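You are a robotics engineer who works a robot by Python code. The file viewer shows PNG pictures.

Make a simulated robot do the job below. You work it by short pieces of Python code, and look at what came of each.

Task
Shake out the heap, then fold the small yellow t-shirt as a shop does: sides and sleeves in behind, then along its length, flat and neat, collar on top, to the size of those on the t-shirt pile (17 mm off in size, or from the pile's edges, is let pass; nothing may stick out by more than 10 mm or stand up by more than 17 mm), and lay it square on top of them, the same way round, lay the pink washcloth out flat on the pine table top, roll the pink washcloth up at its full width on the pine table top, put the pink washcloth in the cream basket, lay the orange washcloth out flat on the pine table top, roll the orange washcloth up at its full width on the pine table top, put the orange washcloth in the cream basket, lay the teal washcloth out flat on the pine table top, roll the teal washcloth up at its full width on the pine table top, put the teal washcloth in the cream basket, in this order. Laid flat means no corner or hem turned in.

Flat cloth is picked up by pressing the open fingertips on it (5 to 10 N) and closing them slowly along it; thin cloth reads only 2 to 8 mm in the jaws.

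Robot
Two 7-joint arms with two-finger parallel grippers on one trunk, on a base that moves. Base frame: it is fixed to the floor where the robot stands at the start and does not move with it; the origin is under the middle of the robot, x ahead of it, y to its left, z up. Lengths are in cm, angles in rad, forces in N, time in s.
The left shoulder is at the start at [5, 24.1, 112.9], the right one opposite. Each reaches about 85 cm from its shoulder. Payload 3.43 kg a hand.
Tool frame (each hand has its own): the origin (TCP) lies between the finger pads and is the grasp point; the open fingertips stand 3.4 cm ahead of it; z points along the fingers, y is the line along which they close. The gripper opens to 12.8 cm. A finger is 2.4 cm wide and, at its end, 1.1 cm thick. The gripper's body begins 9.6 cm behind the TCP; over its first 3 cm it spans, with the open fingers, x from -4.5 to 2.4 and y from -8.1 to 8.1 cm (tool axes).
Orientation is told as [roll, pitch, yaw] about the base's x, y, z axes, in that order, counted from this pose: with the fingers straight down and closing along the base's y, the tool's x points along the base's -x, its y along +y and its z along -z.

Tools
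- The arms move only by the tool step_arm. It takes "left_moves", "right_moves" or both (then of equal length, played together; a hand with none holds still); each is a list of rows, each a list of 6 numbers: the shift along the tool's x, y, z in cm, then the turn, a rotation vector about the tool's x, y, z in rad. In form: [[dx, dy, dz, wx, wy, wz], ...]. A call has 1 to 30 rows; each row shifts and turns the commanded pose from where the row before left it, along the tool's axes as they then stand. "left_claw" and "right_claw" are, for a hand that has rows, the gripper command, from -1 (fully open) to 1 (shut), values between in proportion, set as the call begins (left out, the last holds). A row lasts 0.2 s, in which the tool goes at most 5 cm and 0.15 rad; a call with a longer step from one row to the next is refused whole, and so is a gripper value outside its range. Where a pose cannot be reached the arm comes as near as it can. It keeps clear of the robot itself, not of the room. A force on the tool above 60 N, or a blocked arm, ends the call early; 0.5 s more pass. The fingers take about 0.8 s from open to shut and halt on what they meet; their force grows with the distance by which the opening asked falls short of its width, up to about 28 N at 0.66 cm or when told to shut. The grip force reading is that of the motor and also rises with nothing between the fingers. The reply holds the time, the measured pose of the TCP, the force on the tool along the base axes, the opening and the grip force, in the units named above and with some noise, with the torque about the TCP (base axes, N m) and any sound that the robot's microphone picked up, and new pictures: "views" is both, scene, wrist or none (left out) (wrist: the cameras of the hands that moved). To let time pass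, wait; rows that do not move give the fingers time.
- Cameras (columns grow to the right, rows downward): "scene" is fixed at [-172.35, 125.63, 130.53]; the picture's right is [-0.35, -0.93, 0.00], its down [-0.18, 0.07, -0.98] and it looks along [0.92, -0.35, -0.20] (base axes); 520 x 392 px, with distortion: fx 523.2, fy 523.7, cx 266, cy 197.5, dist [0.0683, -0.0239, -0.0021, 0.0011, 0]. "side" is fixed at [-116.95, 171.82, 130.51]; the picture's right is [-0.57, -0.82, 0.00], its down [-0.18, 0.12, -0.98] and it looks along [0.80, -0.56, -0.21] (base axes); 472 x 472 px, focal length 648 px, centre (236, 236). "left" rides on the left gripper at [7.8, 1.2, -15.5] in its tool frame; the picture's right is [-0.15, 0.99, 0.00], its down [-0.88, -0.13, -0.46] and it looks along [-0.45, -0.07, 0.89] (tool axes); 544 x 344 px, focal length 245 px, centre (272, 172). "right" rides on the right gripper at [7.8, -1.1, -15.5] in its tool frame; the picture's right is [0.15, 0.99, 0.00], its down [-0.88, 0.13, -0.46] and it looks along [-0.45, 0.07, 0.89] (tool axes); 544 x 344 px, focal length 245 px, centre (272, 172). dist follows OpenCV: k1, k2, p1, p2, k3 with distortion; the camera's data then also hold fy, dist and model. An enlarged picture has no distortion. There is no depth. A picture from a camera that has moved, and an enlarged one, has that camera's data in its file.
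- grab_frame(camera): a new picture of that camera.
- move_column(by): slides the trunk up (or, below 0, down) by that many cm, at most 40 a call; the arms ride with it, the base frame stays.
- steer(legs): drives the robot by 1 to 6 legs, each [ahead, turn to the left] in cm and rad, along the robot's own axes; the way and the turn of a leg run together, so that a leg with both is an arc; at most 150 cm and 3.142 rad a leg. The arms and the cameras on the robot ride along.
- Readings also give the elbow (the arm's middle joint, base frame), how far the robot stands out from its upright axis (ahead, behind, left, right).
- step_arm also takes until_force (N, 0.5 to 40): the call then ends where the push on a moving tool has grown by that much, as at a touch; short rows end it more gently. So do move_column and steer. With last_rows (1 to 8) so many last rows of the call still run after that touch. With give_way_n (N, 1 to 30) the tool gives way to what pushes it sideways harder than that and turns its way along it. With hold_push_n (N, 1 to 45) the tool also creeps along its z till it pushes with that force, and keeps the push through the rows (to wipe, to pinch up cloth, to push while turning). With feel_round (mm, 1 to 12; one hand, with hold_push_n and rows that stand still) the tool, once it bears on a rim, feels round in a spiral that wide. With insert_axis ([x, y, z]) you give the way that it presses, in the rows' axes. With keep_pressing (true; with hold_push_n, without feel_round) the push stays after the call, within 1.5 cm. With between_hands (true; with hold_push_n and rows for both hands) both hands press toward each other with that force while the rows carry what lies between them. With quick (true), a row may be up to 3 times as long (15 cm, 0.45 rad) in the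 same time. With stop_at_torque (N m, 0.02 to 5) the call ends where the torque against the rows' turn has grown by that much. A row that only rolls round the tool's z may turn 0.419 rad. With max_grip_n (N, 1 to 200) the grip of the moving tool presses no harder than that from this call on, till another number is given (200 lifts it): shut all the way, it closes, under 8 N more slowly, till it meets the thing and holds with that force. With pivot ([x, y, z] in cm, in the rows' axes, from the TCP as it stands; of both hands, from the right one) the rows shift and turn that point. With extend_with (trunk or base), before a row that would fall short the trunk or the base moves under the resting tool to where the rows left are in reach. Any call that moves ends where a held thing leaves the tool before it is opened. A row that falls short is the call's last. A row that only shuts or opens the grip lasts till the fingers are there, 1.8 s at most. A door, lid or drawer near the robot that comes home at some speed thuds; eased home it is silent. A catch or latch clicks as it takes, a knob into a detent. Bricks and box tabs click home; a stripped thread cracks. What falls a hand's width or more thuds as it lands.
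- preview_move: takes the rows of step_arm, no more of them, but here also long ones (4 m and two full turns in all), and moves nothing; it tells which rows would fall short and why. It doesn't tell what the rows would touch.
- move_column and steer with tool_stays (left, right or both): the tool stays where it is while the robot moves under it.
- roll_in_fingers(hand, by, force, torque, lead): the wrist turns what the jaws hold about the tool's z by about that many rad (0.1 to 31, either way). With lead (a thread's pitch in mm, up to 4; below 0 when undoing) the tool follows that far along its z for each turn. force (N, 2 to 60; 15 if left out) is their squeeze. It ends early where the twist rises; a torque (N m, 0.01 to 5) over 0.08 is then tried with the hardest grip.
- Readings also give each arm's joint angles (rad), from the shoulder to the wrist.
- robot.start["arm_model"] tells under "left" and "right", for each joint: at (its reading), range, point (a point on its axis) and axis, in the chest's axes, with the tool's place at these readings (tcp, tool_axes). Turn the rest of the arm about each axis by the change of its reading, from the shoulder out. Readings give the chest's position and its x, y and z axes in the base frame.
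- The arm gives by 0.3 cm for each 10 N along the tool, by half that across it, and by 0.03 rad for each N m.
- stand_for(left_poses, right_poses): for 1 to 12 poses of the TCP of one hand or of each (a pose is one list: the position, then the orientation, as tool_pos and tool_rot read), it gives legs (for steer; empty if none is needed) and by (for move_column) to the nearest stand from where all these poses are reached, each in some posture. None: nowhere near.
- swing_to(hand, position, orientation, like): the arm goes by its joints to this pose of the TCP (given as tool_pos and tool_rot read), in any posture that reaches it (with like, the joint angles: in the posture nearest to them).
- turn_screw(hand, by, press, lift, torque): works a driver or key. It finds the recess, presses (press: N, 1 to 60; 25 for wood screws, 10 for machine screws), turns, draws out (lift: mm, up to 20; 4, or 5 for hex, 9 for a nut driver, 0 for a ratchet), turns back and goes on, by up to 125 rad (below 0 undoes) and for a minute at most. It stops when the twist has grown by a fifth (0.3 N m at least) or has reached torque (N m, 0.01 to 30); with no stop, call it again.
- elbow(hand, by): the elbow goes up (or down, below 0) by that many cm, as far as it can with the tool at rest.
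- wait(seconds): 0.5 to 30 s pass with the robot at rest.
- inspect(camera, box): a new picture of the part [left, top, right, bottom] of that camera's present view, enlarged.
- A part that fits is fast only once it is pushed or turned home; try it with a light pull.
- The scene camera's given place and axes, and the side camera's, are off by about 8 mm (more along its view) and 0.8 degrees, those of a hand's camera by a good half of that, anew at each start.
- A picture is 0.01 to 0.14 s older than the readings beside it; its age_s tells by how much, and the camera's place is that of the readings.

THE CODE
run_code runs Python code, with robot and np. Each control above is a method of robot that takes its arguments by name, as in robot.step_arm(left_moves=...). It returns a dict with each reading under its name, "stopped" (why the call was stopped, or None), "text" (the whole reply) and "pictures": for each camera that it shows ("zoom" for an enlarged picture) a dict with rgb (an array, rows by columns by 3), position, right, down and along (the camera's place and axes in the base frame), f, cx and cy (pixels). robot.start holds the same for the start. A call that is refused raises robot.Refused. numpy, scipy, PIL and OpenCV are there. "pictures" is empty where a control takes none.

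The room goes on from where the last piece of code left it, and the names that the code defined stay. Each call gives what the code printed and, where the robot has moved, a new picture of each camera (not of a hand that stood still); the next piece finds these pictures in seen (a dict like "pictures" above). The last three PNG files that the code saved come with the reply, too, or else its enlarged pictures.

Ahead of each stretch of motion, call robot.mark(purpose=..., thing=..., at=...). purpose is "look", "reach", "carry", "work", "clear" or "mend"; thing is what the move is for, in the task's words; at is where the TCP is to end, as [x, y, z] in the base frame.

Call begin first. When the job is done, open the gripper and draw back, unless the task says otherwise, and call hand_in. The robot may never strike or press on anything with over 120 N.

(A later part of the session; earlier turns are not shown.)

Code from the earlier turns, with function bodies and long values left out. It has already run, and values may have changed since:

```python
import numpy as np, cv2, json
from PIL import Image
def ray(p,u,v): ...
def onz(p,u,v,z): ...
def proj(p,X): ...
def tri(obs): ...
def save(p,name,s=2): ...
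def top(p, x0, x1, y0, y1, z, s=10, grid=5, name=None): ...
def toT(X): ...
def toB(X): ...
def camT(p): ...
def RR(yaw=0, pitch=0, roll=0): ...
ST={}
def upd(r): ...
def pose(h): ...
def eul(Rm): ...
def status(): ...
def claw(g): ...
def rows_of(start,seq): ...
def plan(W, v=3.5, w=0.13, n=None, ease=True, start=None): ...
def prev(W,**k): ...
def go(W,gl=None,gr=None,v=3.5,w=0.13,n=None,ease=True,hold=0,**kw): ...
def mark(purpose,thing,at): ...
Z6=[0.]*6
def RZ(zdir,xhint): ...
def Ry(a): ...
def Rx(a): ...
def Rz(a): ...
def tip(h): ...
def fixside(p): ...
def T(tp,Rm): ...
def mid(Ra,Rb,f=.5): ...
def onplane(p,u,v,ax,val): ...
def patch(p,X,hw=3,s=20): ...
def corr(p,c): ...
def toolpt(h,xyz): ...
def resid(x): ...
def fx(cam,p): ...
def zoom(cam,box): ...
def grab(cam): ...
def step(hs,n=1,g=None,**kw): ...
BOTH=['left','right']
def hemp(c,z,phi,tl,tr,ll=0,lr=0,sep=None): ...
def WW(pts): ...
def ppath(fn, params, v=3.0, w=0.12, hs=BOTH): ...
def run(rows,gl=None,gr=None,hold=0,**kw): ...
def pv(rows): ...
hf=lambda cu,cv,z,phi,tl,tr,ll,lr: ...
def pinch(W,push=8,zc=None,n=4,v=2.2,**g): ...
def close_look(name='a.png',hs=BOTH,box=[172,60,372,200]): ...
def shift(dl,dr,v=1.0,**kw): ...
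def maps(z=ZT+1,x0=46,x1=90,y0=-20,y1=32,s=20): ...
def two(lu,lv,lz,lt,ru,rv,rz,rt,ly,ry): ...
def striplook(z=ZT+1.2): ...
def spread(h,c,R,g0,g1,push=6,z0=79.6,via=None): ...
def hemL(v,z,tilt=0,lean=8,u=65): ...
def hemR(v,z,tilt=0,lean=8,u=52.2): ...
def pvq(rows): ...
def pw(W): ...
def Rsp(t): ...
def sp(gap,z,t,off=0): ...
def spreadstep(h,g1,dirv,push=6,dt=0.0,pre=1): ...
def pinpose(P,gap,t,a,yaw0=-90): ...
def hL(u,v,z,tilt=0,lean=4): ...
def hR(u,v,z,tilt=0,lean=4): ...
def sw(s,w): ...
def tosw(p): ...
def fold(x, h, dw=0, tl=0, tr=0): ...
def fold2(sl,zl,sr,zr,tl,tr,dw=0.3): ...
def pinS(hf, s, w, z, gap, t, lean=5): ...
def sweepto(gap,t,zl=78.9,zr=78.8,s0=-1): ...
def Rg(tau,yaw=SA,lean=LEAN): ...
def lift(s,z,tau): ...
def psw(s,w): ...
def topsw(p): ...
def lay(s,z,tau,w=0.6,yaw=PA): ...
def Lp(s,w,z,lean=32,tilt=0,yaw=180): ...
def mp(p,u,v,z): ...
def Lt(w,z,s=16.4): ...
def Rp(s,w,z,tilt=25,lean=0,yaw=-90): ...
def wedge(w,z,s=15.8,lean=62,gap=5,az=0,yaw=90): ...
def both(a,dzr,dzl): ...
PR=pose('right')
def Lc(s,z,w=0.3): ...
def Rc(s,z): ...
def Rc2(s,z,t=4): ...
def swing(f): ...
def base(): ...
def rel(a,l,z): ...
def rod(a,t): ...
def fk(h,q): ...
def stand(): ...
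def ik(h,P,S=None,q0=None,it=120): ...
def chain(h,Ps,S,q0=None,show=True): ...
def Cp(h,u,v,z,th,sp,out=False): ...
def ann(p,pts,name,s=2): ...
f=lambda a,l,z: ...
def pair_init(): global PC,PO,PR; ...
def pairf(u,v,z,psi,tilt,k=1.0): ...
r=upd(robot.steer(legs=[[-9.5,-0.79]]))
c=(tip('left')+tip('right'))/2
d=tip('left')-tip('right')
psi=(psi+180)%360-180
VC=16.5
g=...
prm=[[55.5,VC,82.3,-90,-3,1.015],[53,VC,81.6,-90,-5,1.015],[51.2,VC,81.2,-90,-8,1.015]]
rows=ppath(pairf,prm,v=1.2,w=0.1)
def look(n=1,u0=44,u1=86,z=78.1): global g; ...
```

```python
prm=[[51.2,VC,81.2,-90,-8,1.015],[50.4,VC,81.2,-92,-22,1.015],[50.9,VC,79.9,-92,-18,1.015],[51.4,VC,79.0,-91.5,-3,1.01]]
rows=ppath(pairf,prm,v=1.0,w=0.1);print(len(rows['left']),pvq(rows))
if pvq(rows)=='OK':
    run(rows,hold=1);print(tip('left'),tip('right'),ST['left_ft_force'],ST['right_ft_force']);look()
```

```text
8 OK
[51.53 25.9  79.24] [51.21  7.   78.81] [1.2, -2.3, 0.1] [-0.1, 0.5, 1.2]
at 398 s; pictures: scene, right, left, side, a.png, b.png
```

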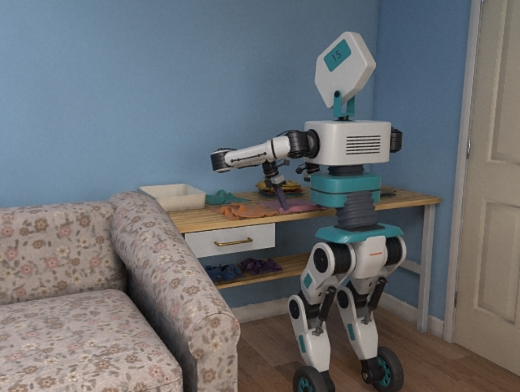

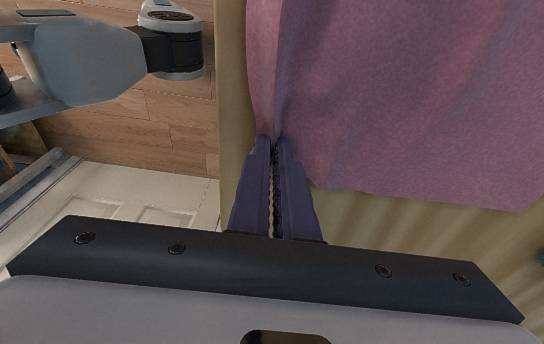

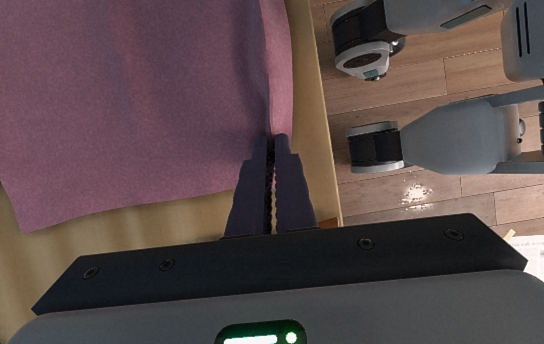

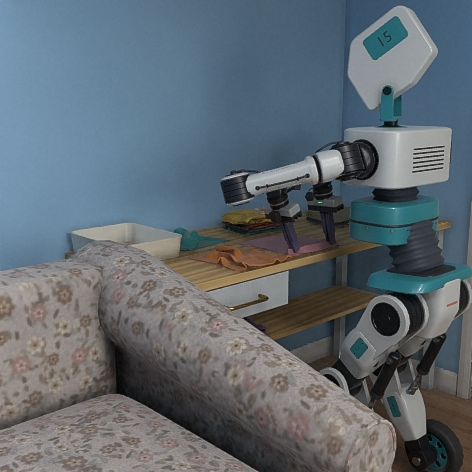

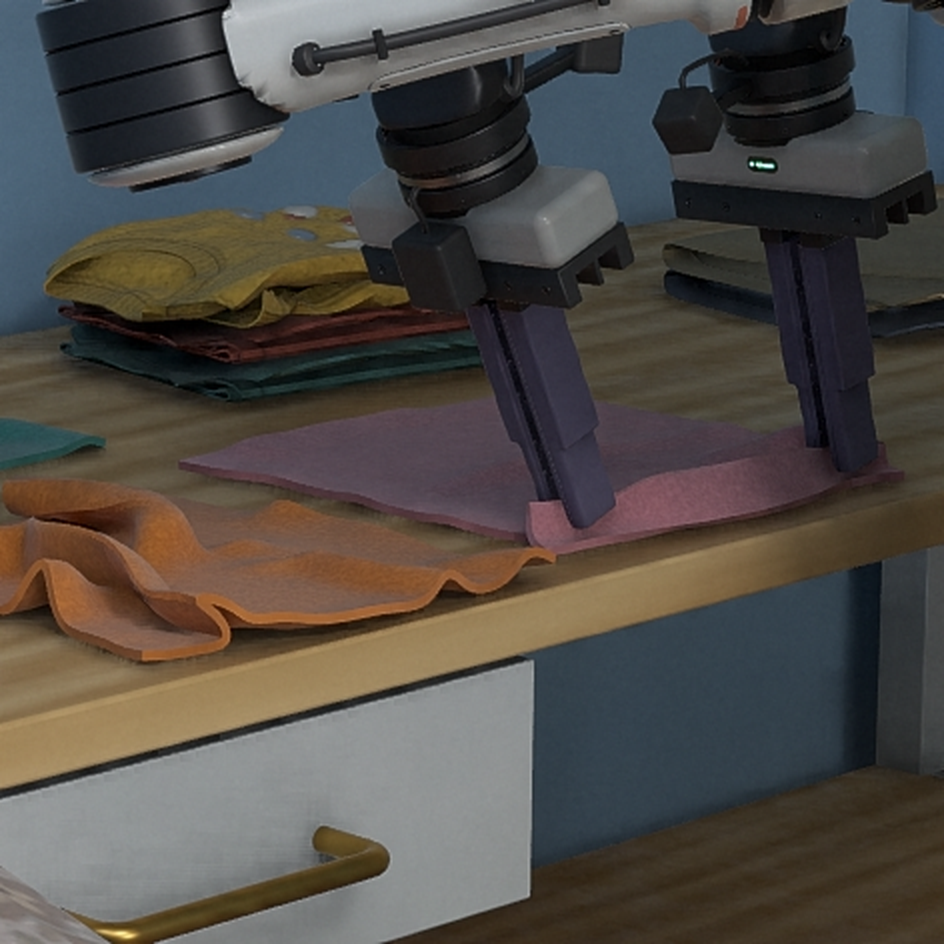

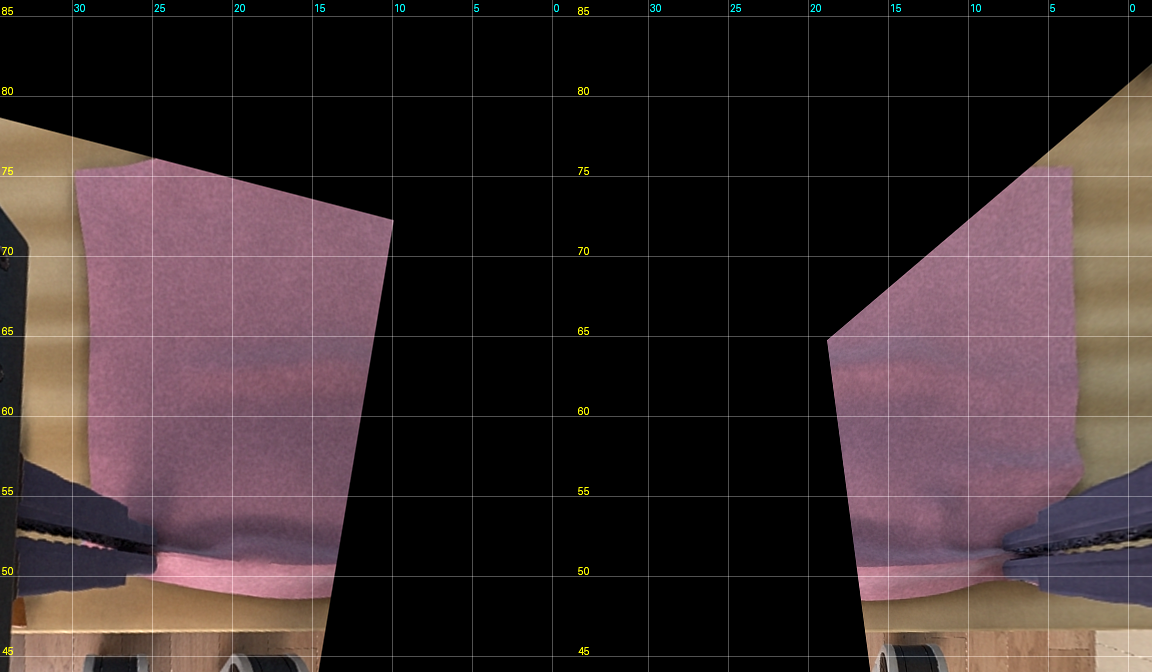

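```python
def spread2(g1,dv,push=5,n=3,pre=0):
    a={}
    for h in BOTH:
        p,Rm=pose(h);dl=Rm.T@np.array(dv,float)/n
        a[h+'_moves']=[Z6]*pre+[[*map(float,dl),0.,0.,0.]]*n+[Z6];a[h+'_claw']=claw(g1)
    if push: a['hold_push_n']=push
    r=upd(robot.step_arm(**a));print([(tip(h).round(2),ST[h+'_ft_force'][2],ST[h+'_finger_gap']) for h in BOTH],r['stopped'])
W={h:[T([*tip(h)[:2],z],Rz(-91.5)@PR[h])] for h,z in [('left',78.75),('right',78.42)]}
run(plan(W,v=0.5,ease=False),hold=1);print([(tip(h).round(2),ST[h+'_ft_force'][2]) for h in BOTH])
spread2(3.7,[-1.4,0,0],push=5,n=2,pre=1)
mark('clear','pink washcloth',[50,16.5,86])
shift([0,0,4],[0,0,4],v=2)
look()
```

```text
[(array([51.53, 25.91, 78.92]), 5.4), (array([51.21,  7.06, 78.66]), 4.5)]
[(array([50.37, 25.84, 78.83]), 4.8, 3.72), (array([49.93,  7.08, 78.53]), 6.4, 3.65)] None
at 402 s; pictures: scene, right, left, side, a.png, b.png
```

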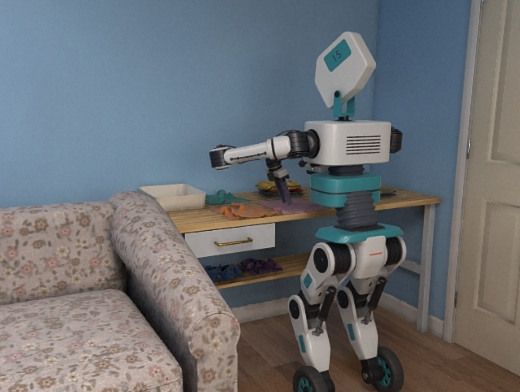

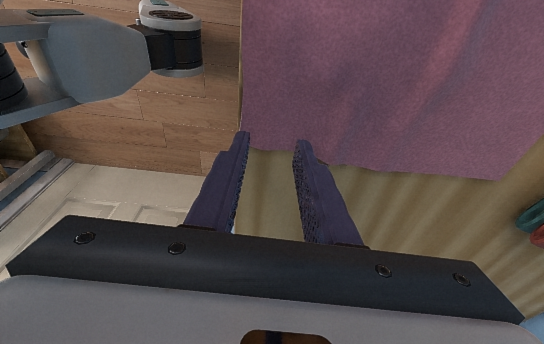

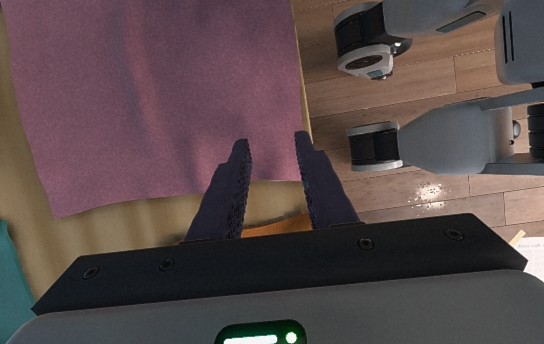

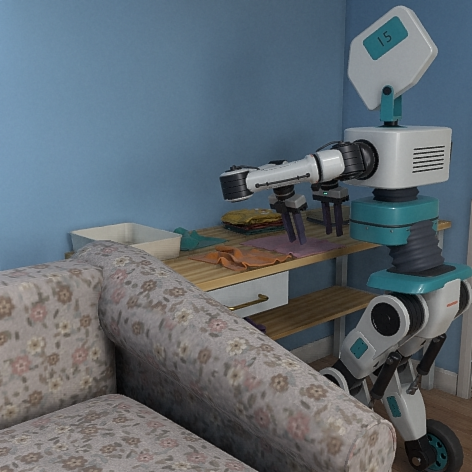

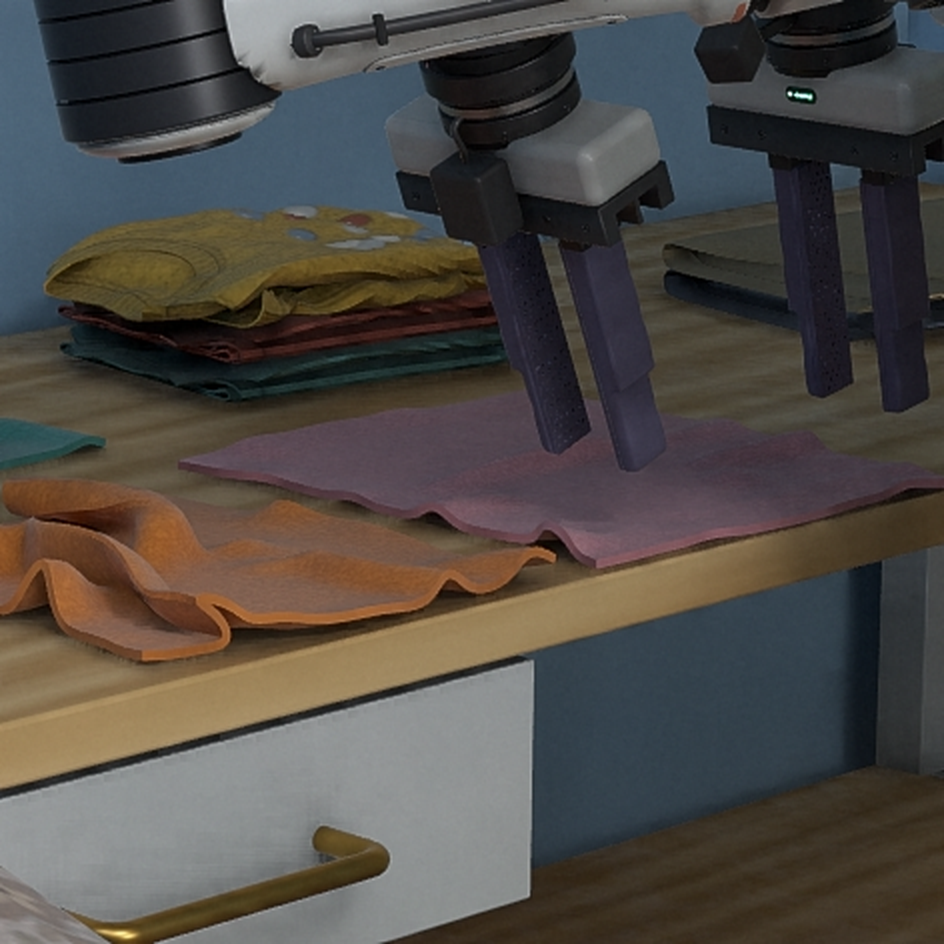

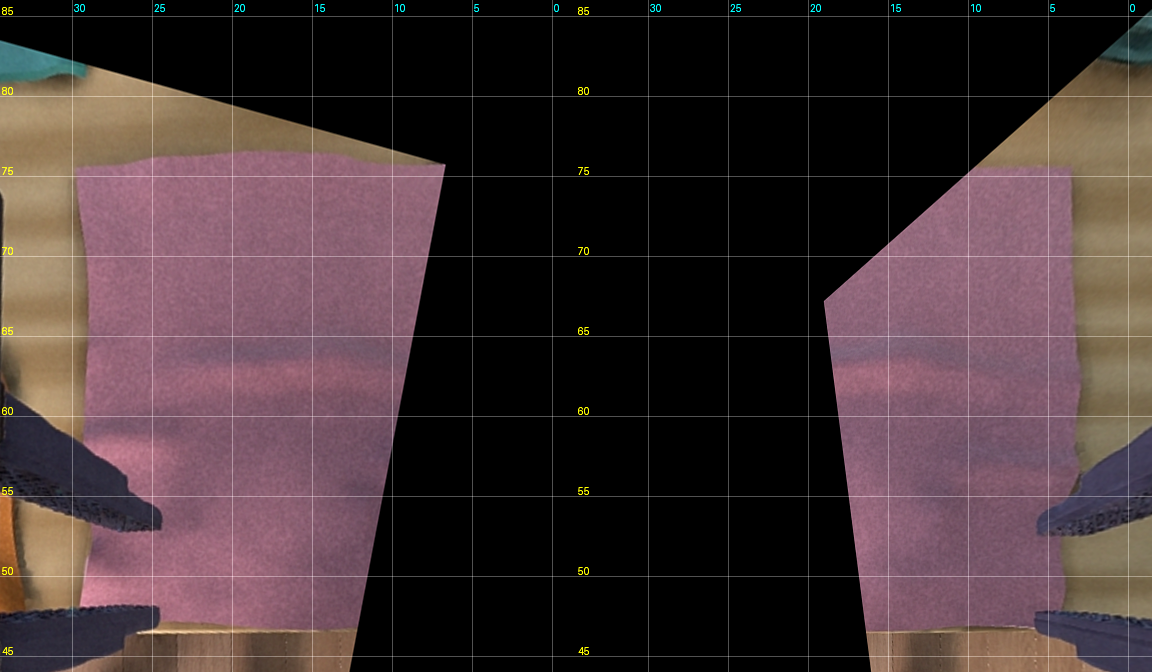

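```python
def CR(h,th,sp):
    sg=1 if h=='left' else -1
    return Ry(th)@Rx(-sg*sp)@RR(sg*90)
def Cq(u,z,th,sp=12,hw=7.7,du=0):
    return {h:T([u+sg*du,VC+sg*hw,z],CR(h,th,sp)) for h,sg in [('left',1),('right',-1)]}
def BR(h,th,yw):
    sg=1 if h=='left' else -1
    return Rz(-sg*yw)@Ry(th)@RR(180)
def Bq(u,z,th=-65,yw=14,hw=6.3):
    return {h:T([u,VC+sg*hw,z],BR(h,th,yw)) for h,sg in [('left',1),('right',-1)]}
seq=[Cq(47.5,80,-10),Cq(47.5,77.6,-35),Cq(49,80,0,16),Cq(51.5,79.7,45,22),Cq(51,79,0,20),Cq(54,79.8,52,24),Cq(54,84,0,20),Bq(53,83,-35),Bq(53,82),Bq(70,80),Bq(82,80)]
def shiftS(P,S):   # the same pose relative to the robot, as seen from the present stand
    S0=stand();Rr=Rz(S0[3]-S[3]);return (Rr@(P[0]-np.array(S[:3]))+np.array(S0[:3]),Rr@P[1])
for S in [stand(),(15.2,16.3,121,0),(8,16.3,112.7,0),(8,16.3,118,0),(3,16.3,112.7,0)]:
    print(np.round(S,1));
    if S[0]<9 or S[2]>115: chain('left',[s['left'] for s in seq],S)
    print(pw({h:[shiftS(s[h],S) for s in seq] for h in BOTH}))
```

```text
[ 15.2  16.3 112.7   0.1]
left hand would fall short: row 2, 3, 9, 10, 11 (row 2: joint 4 at its end (1 is at the shoulder); short by 1.7 cm and 0.227 rad; another posture of t | right hand would fall short: row 2, 3, 9, 10, 11 (row 2: joint 4 at its end (1 is at the shoulder); short by 1.7 cm and 0.227 rad; another posture of 
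[ 15.2  16.3 121.    0. ]
l OK  [ 1.05  0.73 -1.64  2.28 -2.31  1.3   0.01] elb [ 41.  60. 109.] wrist(chest) [ 28.  14. -15.]
l BAD 1.1 4 [ 1.56  0.11 -2.53  2.34 -2.82  1.37  1.07] elb [ 51.  43. 119.] wrist(chest) [ 18.  11. -21.]
l OK  [ 1.9   0.39 -2.53  2.11 -1.77  0.44  0.1 ] elb [ 48.  51. 129.] wrist(chest) [ 34.  15. -15.]
l OK  [ 1.52  0.22 -2.47  1.05 -0.26  1.32 -1.2 ] elb [ 51.  46. 118.] wrist(chest) [ 54.  18. -24.]
l OK  [ 1.84  0.45 -2.53  2.03 -1.67  0.37 -0.1 ] elb [ 48.  53. 127.] wrist(chest) [ 36.  17. -17.]
l OK  [ 1.35  0.1  -2.47  0.6  -0.17  1.64 -1.24] elb [ 50.  42. 113.] wrist(chest) [ 58.  19. -26.]
l OK  [ 1.99  0.45 -2.52  2.   -1.24  0.42 -0.45] elb [ 47.  53. 131.] wrist(chest) [ 39.  17. -12.]
l OK  [ 1.75  0.2  -2.42  2.34 -2.66  1.23  2.3 ] elb [ 51.  45. 125.] wrist(chest) [ 23.  10. -16.]
l BAD 3.2 10 [ 1.46 -0.15 -2.53  2.22 -2.82  1.88  2.6 ] elb [ 50.  35. 116.] wrist(chest) [ 15.   6. -23.]
l BAD 2.7 13 [ 1.6   0.   -2.53  1.79 -2.82  1.27  2.4 ] elb [ 51.  39. 120.] wrist(chest) [ 32.   6. -25.]
l BAD 1.9 11 [ 1.56  0.03 -2.53  1.35 -2.82  0.83  2.26] elb [ 51.  40. 119.] wrist(chest) [ 45.   8. -26.]
left hand would fall short: row 2, 9, 10, 11 (row 2: joint 5 at its end (1 is at the shoulder); short by 1.0 cm and 0.14 rad; another posture of the a | right hand would fall short: row 2, 9, 10, 11 (row 2: joint 5 at its end (1 is at the shoulder); short by 0.9 cm and 0.122 rad; another posture of the
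[  8.   16.3 112.7   0. ]
l OK  [ 1.27  0.71 -1.49  2.15 -1.96  1.37 -0.15] elb [ 37.  59. 106.] wrist(chest) [35. 14. -7.]
l OK  [ 1.15  0.73 -1.75  2.4  -2.76  1.39  0.16] elb [ 35.  60. 102.] wrist(chest) [ 24.  14. -13.]
l OK  [ 1.09  0.67 -1.21  1.95 -1.8   1.48 -0.39] elb [ 36.  58. 102.] wrist(chest) [41. 15. -7.]
l OK  [ 1.23  0.24 -1.36  0.71 -1.16  1.88 -0.89] elb [ 42.  46. 103.] wrist(chest) [ 61.  18. -15.]
l OK  [ 0.93  0.64 -1.03  1.87 -1.85  1.51 -0.53] elb [34. 58. 98.] wrist(chest) [43. 17. -8.]
l BAD 1.2 2 [ 1.36 -0.03 -2.47  0.18 -0.12  1.97 -1.19] elb [ 43.  38. 105.] wrist(chest) [ 64.  19. -17.]
l OK  [ 2.15  0.41 -2.48  1.77 -0.71  0.65 -0.89] elb [ 38.  52. 127.] wrist(chest) [46. 17. -3.]
l OK  [ 2.19  0.17 -2.47  2.26 -2.36  0.81  2.2 ] elb [ 39.  44. 129.] wrist(chest) [30. 10. -8.]
l BAD 1.7 6 [ 1.82 -0.05 -2.53  2.32 -2.82  1.63  2.62] elb [ 43.  38. 119.] wrist(chest) [ 21.   9. -17.]
l BAD 1.6 9 [ 1.82  0.1  -2.53  1.77 -2.82  1.02  2.35] elb [ 43.  42. 119.] wrist(chest) [ 39.   8. -18.]
l BAD 1.0 6 [ 1.69  0.07 -2.53  1.24 -2.82  0.61  2.23] elb [ 44.  41. 115.] wrist(chest) [ 51.  10. -19.]
left hand would fall short: row 6, 9, 10, 11 (row 6: joint 6 at its end (1 is at the shoulder); short by 0.6 cm and 0.105 rad; another posture of the  | right hand would fall short: row 6, 9, 10, 11 (row 6: the arm is stretched; short by 0.5 cm and 0.087 rad; another posture of the arm reaches the last
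[  8.   16.3 118.    0. ]
l OK  [ 1.17  0.7  -1.55  2.1  -2.09  1.28 -0.17] elb [ 36.  59. 108.] wrist(chest) [ 35.  14. -12.]
l BAD 0.3 1 [ 1.62  0.4  -2.4   2.28 -2.82  1.15  0.76] elb [ 42.  51. 118.] wrist(chest) [ 25.  13. -18.]
l OK  [ 1.94  0.4  -2.46  1.89 -1.24  0.52 -0.45] elb [ 41.  51. 127.] wrist(chest) [ 41.  15. -12.]
l OK  [ 1.4   0.06 -2.4   0.49 -0.26  1.69 -1.23] elb [ 43.  41. 111.] wrist(chest) [ 61.  18. -21.]
l OK  [ 1.89  0.43 -2.47  1.8  -1.09  0.47 -0.66] elb [ 41.  52. 125.] wrist(chest) [ 43.  17. -14.]
l BAD 2.1 4 [ 1.27 -0.03 -2.43  0.13 -0.18  1.9  -1.24] elb [ 42.  38. 107.] wrist(chest) [ 62.  20. -21.]
l BAD 9.9 21 [ 1.4  -0.14 -2.43  0.07 -0.39  1.67 -1.47] elb [ 43.  35. 111.] wrist(chest) [ 64.  14. -12.]
l BAD 17.5 37 [ 1.35 -0.36 -1.57  0.07 -1.71  1.42  0.23] elb [ 41.  28. 112.] wrist(chest) [ 60.   0. -12.]
l BAD 27.4 27 [ 0.73 -0.36 -2.53  0.07 -2.82  0.8   2.09] elb [31. 28. 96.] wrist(chest) [ 41.   1. -44.]
l BAD 15.2 15 [ 0.92 -0.36 -2.53  0.07 -2.82  0.54  2.07] elb [35. 28. 99.] wrist(chest) [ 49.   1. -36.]
l BAD 7.3 3 [ 1.09 -0.22 -2.53  0.07 -2.82  0.11  2.1 ] elb [ 39.  32. 103.] wrist(chest) [ 57.   9. -29.]
left hand would fall short: row 6, 7, 9, 10, 11 (row 6: the arm is stretched; short by 1.1 cm and 0.157 rad; another posture of the arm reaches the la | right hand would fall short: row 6, 7, 9, 10, 11 (row 6: the arm is stretched; short by 1.0 cm and 0.157 rad; another posture of the arm reaches the l
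[  3.   16.3 112.7   0. ]
l OK  [ 1.29  0.67 -1.46  1.97 -1.91  1.34 -0.29] elb [ 33.  58. 106.] wrist(chest) [40. 14. -7.]
l OK  [ 1.14  0.73 -1.65  2.26 -2.67  1.29  0.03] elb [ 30.  60. 102.] wrist(chest) [ 29.  14. -13.]
l OK  [ 1.28  0.63 -1.4   1.74 -1.67  1.36 -0.5 ] elb [ 33.  57. 105.] wrist(chest) [46. 15. -7.]
l BAD 1.3 3 [ 1.34 -0.03 -1.64  0.13 -0.99  1.95 -1.19] elb [ 38.  38. 105.] wrist(chest) [ 64.  18. -14.]
l BAD 8.9 19 [ 1.39 -0.12 -1.57  0.07 -1.24  1.67 -1.45] elb [ 38.  35. 107.] wrist(chest) [ 64.  15. -11.]
l BAD 4.0 8 [ 1.32 -0.   -1.49  0.13 -1.07  1.97 -1.13] elb [ 38.  38. 105.] wrist(chest) [ 64.  20. -15.]
l BAD 7.7 16 [ 1.49 -0.11 -1.46  0.07 -1.34  1.73 -1.42] elb [ 38.  35. 110.] wrist(chest) [65. 15. -5.]
l BAD 15.3 33 [ 1.49 -0.36 -1.57  0.07 -1.68  1.47  0.22] elb [ 36.  28. 110.] wrist(chest) [61.  0. -5.]
l BAD 23.9 42 [ 1.33 -0.36 -1.45  0.07 -2.03  1.    0.37] elb [ 36.  28. 106.] wrist(chest) [ 60.   0. -13.]
l BAD 14.3 15 [ 1.03 -0.36 -2.53  0.07 -2.8   0.49  2.06] elb [32. 28. 97.] wrist(chest) [ 53.   1. -31.]
l BAD 5.3 1 [ 1.2  -0.18 -2.53  0.07 -2.82 -0.01  2.12] elb [ 36.  34. 100.] wrist(chest) [ 60.  12. -23.]
left hand would fall short: row 4, 6, 7, 9, 10, 11 (row 4: the arm is stretched; short by 0.7 cm and 0.105 rad; another posture of the arm reaches the | right hand would fall short: row 4, 6, 7, 9, 10, 11 (row 4: the arm is stretched; short by 0.6 cm and 0.105 rad; another posture of the arm reaches th
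at 402 s; pictures: scene, side
```

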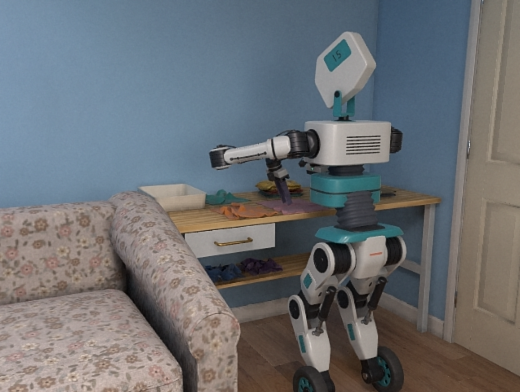

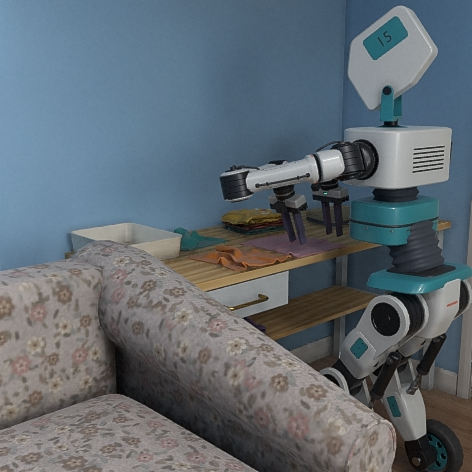

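```python
def low_corner(h,g,th,sp,front=True):
    # offset from the tip centre to the lowest corner of the front (or rear) finger's end
    Rm=CR(h,th,sp);y=Rm[:,1]*np.sign(Rm[0,1]);s=1 if front else -1
    cs=[s*y*(g/2+t)+Rm[:,0]*x for t in (0,1.1) for x in (-1.2,1.2)]
    return min(cs,key=lambda c:c[2])
def Eq(uI,zI,g,th=-33,sp=13,hw=7.7,du=0):
    o={}
    for h,sg in [('left',1),('right',-1)]:
        c=low_corner(h,g,th,sp);o[h]=T([uI+sg*du-c[0],VC+sg*hw,zI-c[2]],CR(h,th,sp))
    return o
def WW(seq): return {h:[s[h] for s in seq] for h in seq[0]}
mark('reach','pink washcloth',[45.5,16.5,81.5])
r=upd(robot.steer(legs=[[-8,0]]));print(r['stopped'],np.round(stand(),1))
rows=plan(WW([Eq(47.5,81.5,3.4,-25),Eq(48.9,79.4,3.4)]),v=2,w=0.12);print(len(rows['left']),pvq(rows))
if pvq(rows)=='OK':
    run(rows,gl=3.4,gr=3.4,hold=1);status()
    def look2(u0=40,u1=60,z=78.1,box=[255,235,345,280]):
        global g
        save(zoom('side',box),'a.png');g={h:grab(h) for h in BOTH};ims=[]
        for h in BOTH:
            top(g[h],u0,u1,VC-16,VC+16,z,s=30,grid=2,name='b.png');ims.append(np.array(Image.open('b.png')))
        Image.fromarray(np.clip(np.vstack(ims)*1.3,0,255).astype(np.uint8)).save('b.png')
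    look2(42,58)
```

```text
None [  7.2  16.3 112.7   0.6]
9 OK
left p [45.49 24.94 81.44] ypr [ 82.7  10.8 -33.9] gap 3.42 gf 0.1 F [-0.4 -2.7 -1. ] q [1.107, 0.752, -1.632, 2.391, -2.67, 1.381, 0.065] elb [ 33.  60. 102.]
right p [45.51  7.99 81.45] ypr [-82.7  11.   33.5] gap 3.4 gf 0.1 F [ 0.8 -0.8  0.6] q [1.41, 0.703, -1.932, 2.393, -2.63, 1.272, 0.291] elb [ 37. -26. 108.]
t 405.2 stopped None chest [  7.2   16.26 112.68]
at 405 s; pictures: scene, right, left, side, a.png, b.png
```

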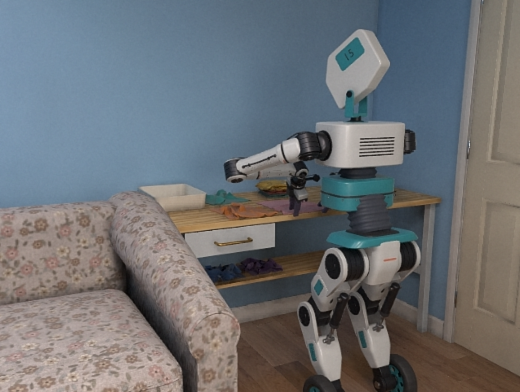

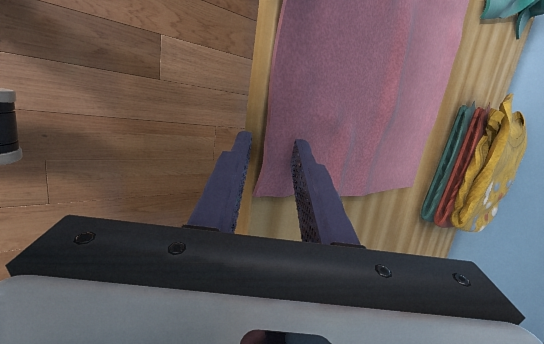

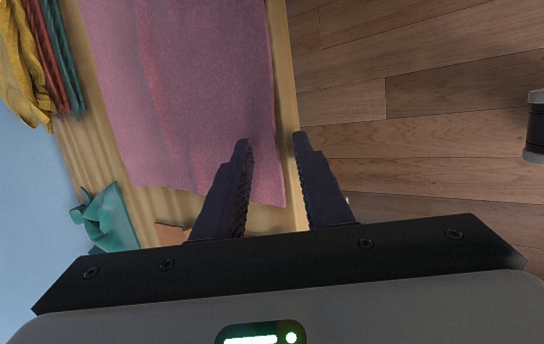

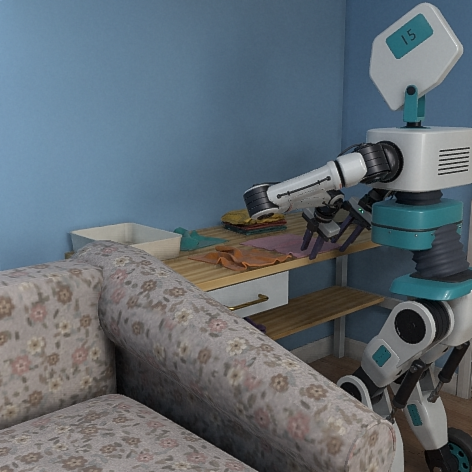

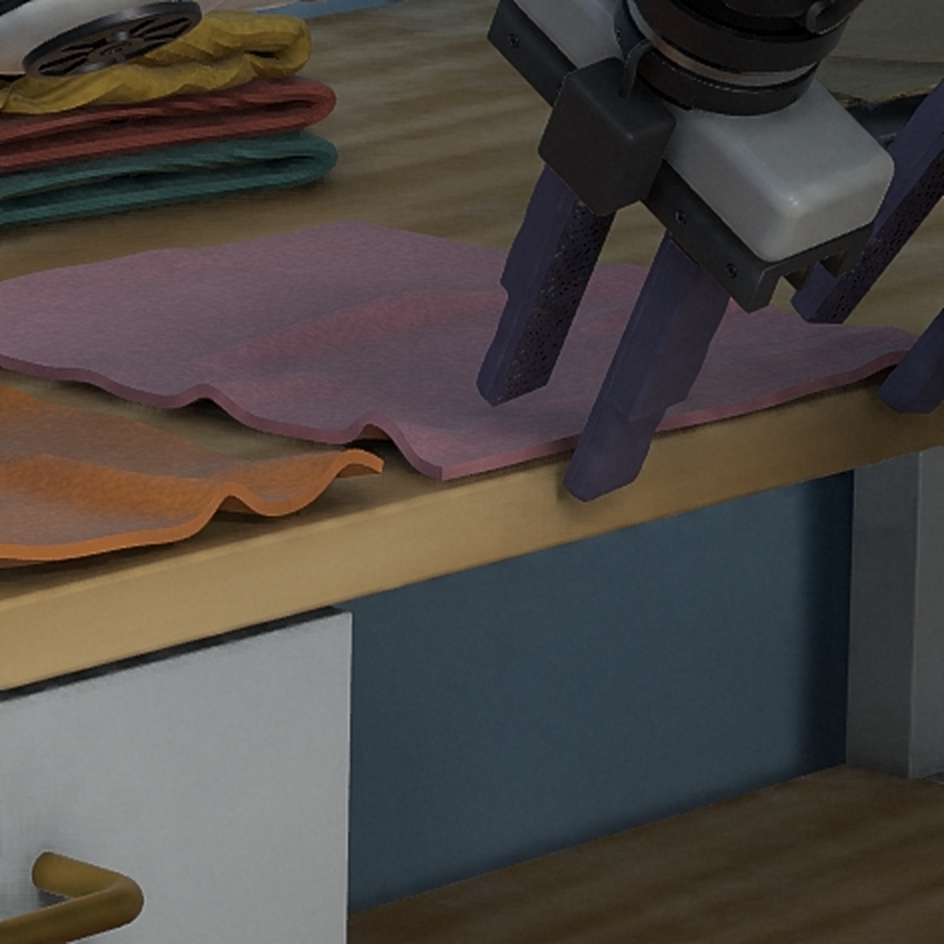

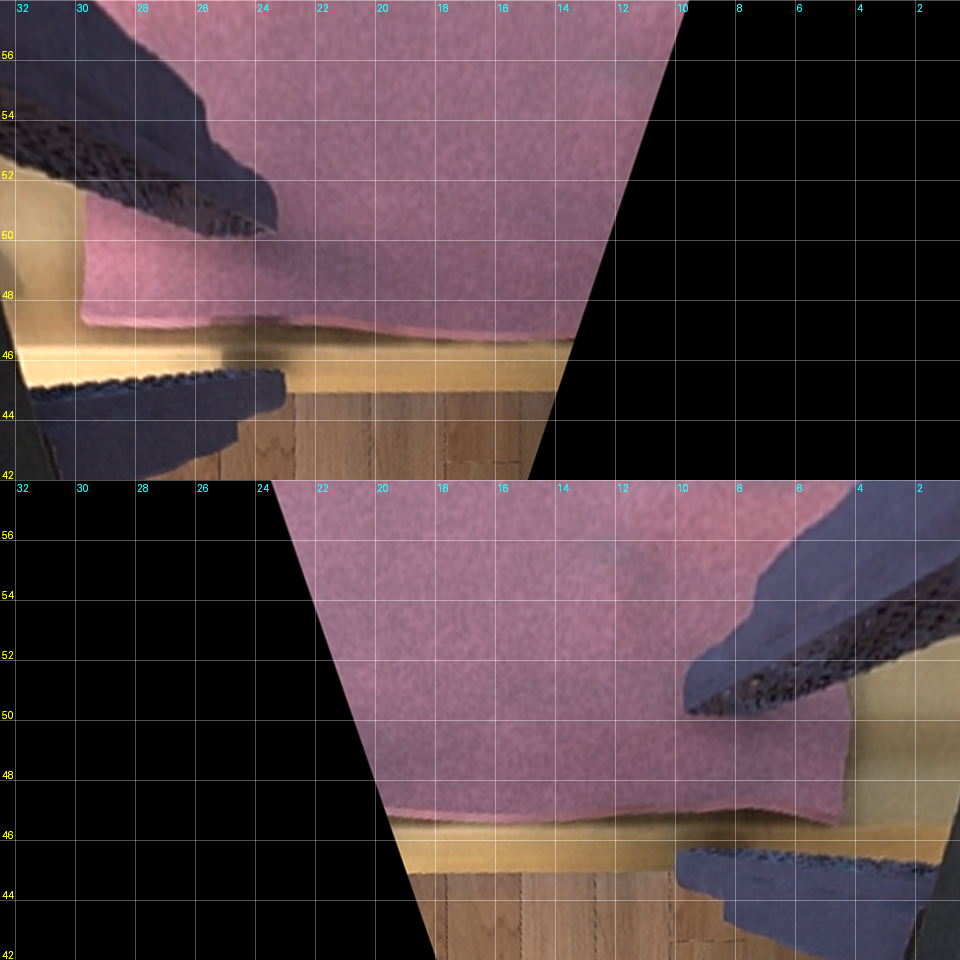

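```python
def FZ(): return [round(ST[h+'_ft_force'][2],1) for h in BOTH]
f0=FZ()
mark('work','pink washcloth',[45,16.5,80.5])
run(plan(WW([Eq(49.15,78.15,3.4)]),v=0.7,ease=False),hold=2);print(f0,FZ(),[tip(h).round(2) for h in BOTH])
dF=np.array(FZ())-f0
if dF.min()>1.5 and dF.max()<12:
    for gg in (2.6,1.8):
        run(plan(WW([Eq(46.3+gg*0.839,78.15,gg)]),n=2,ease=False),gl=gg,gr=gg,hold=1);print(gg,FZ(),[ST[h+'_finger_gap'] for h in BOTH])
look2(42,58)
```

```text
[-1.0, 0.6] [3.6, 3.5] [array([47.55, 24.23, 77.6 ]), array([47.55,  8.87, 77.53])]
2.6 [3.3, 2.7] [2.77, 2.67]
1.8 [3.7, 5.9] [1.87, 1.83]
at 408 s; pictures: scene, right, left, side, a.png, b.png
```

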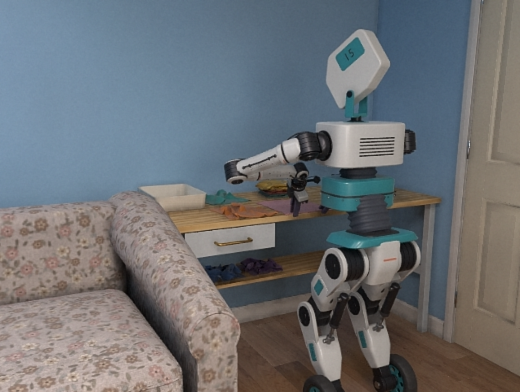

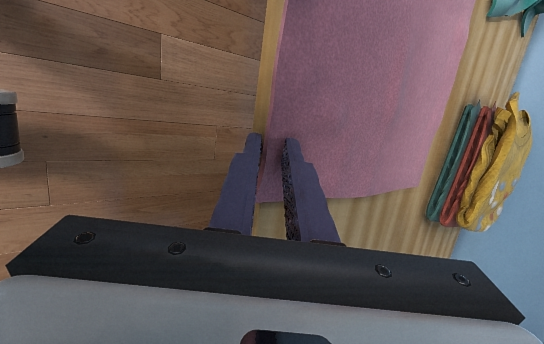

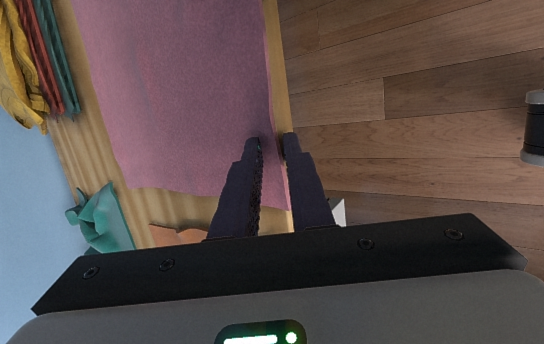

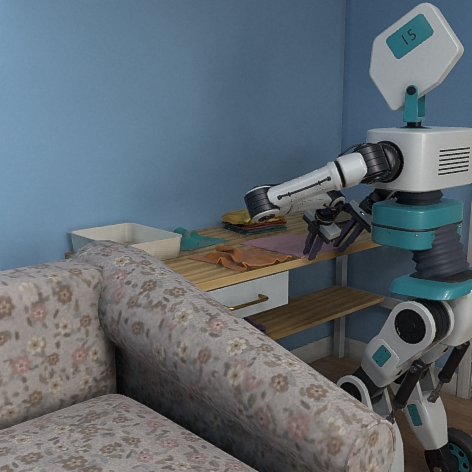

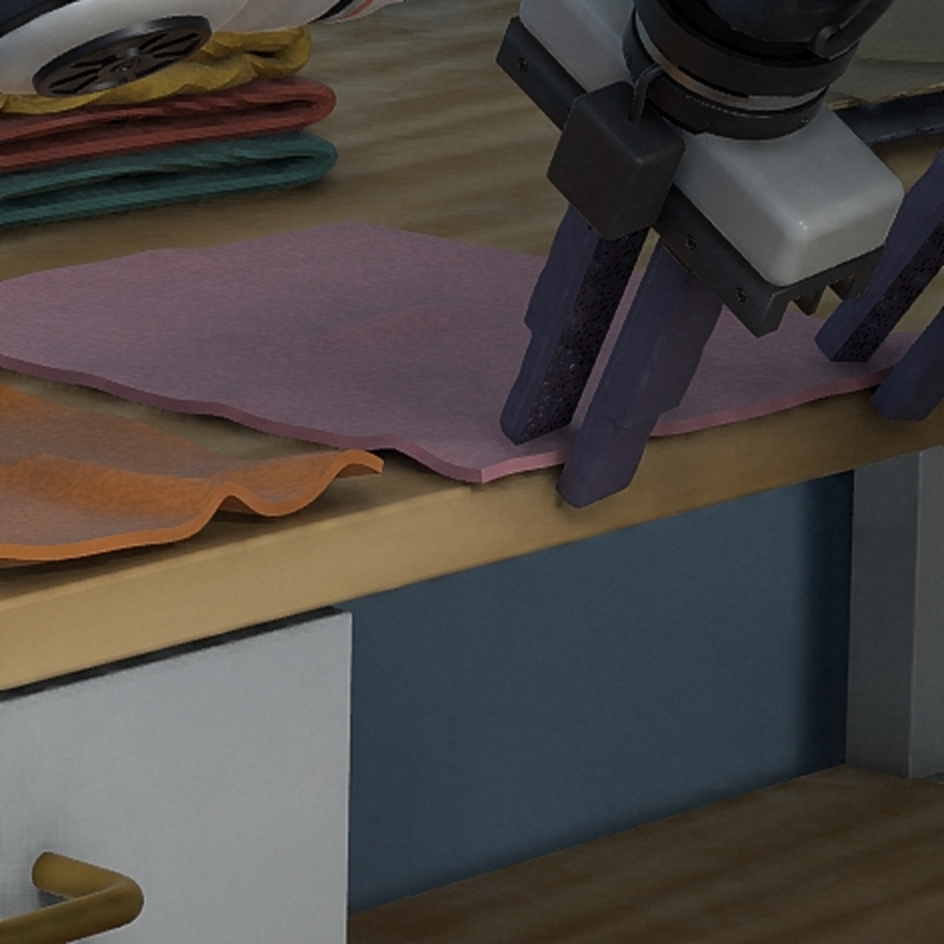

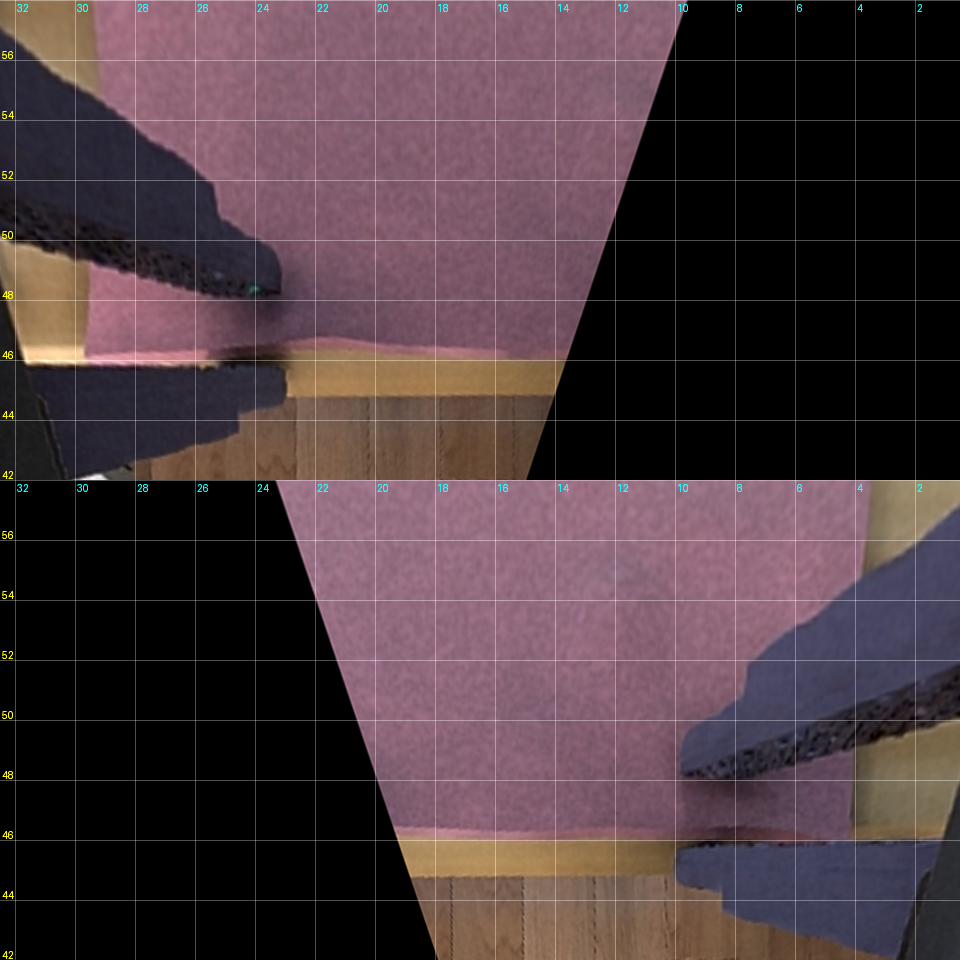

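```python
for gg in (1.0,):
    run(plan(WW([Eq(46.2+gg*0.839,78.17,gg)]),n=2,ease=False),gl=gg,gr=gg,hold=1);print(gg,FZ(),[ST[h+'_finger_gap'] for h in BOTH])
save(zoom('side',[285,245,335,280]),'a.png');close_look('b.png',box=[212,100,332,190])
```

```text
1.0 [4.5, 5.3] [1.03, 0.92]
at 409 s; pictures: scene, right, left, side, a.png, b.png
```

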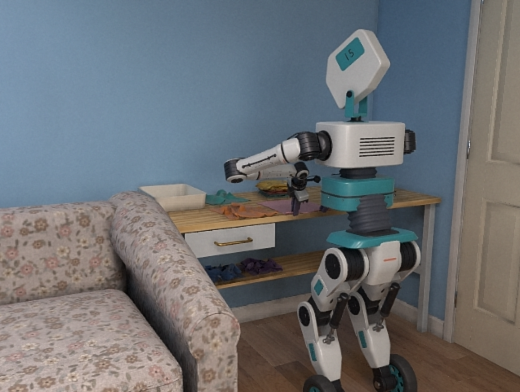

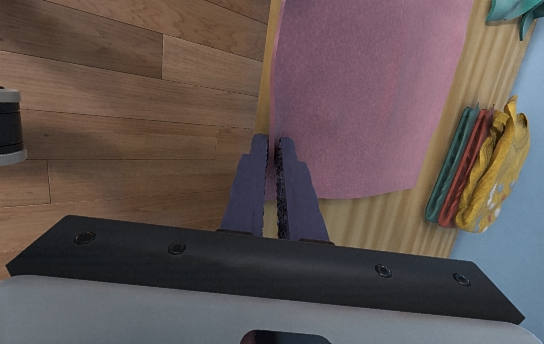

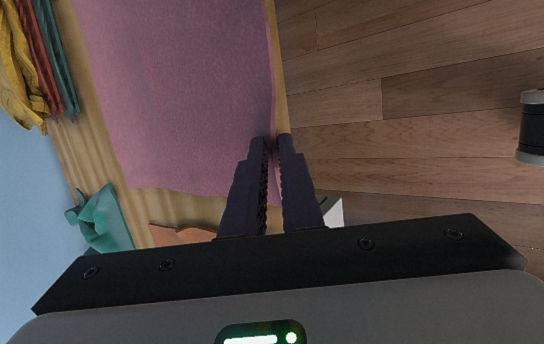

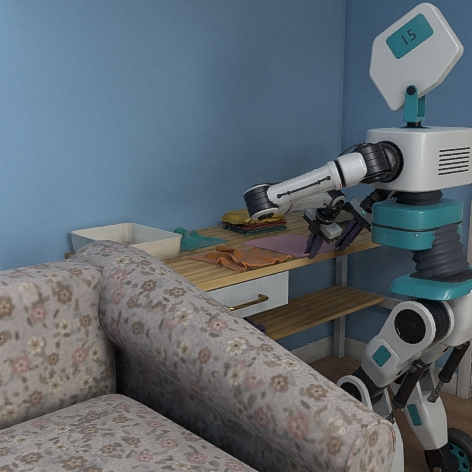

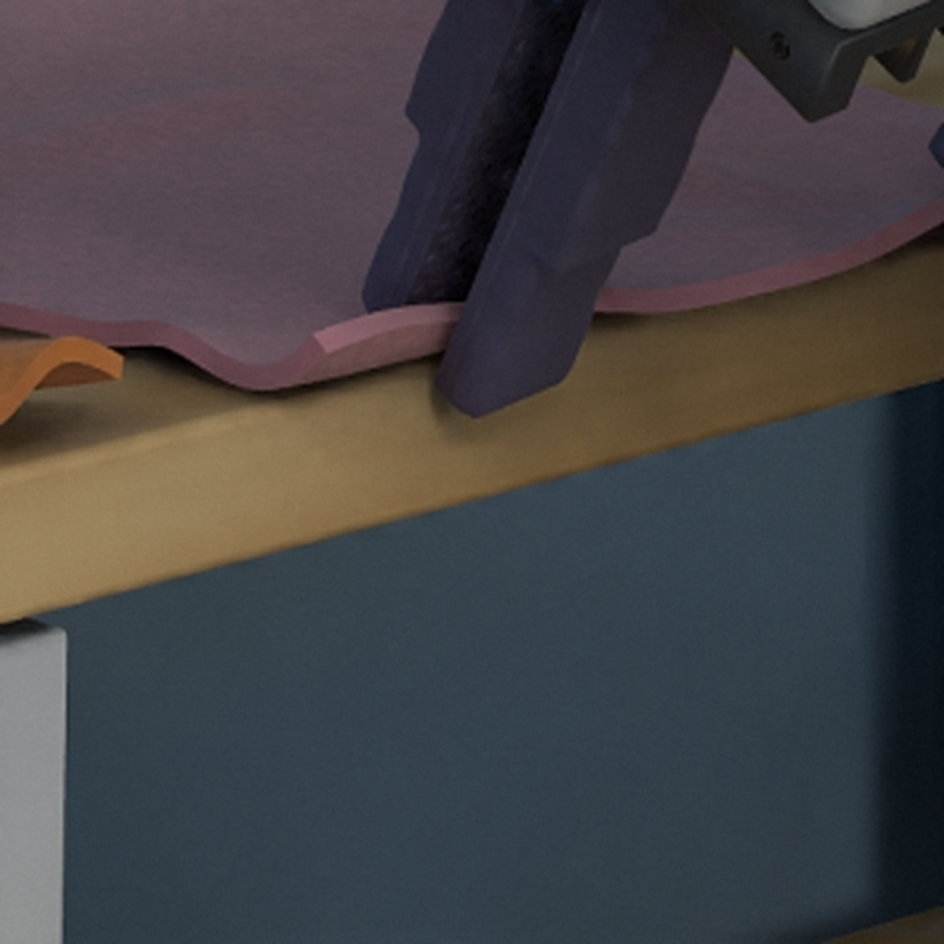

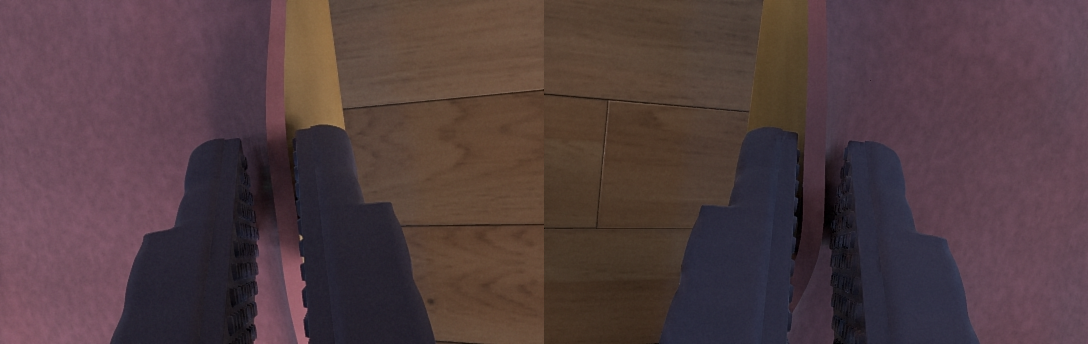

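```python
run(plan(WW([Eq(46.55,78.3,0.2)]),n=2,ease=False),gl=0,gr=0,hold=2,max_grip_n=12);print(FZ(),[ST[h+'_finger_gap'] for h in BOTH],[tip(h).round(2) for h in BOTH])
c=(tip('left')+tip('right'))/2
prm=[[c[0],c[2],-33,13,7.7],[47.0,79.8,-15,14,7.75],[48.8,80.6,12,17,7.8],[51,80.0,40,21,7.85]]
rows=ppath(Cq,prm,v=1.2,w=0.13);print(len(rows['left']),pvq(rows))
if pvq(rows)=='OK' and min(ST[h+'_finger_gap'] for h in BOTH)>0.05:
    run(rows,hold=1,max_grip_n=200)
status()
save(zoom('side',[265,232,335,277]),'a.png');close_look('b.png',box=[172,30,372,190]);save(zoom('scene',[262,190,322,225]),'c.png',1)
```

```text
[4.8, 4.3] [0.48, 0.55] [array([46.2 , 24.2 , 78.35]), array([46.19,  8.81, 78.38])]
12 OK
left p [53.04 25.56 82.13] ypr [103.9  15.8  42.5] gap 0.27 gf 27.3 F [-0.1 -2.8  4.7] q [1.251, 0.283, -1.379, 0.833, -1.175, 1.819, -0.862] elb [ 41.  47. 103.]
right p [53.03  7.36 82.31] ypr [-104.    16.   -41.9] gap 0.27 gf 27.8 F [0.6 0.1 1.8] q [1.372, 0.325, -1.667, 0.888, -0.93, 1.689, -0.89] elb [ 42. -16. 106.]
t 413.0 stopped None chest [  7.19  16.28 112.58]
at 413 s; pictures: scene, right, left, side, a.png, b.png, c.png
```

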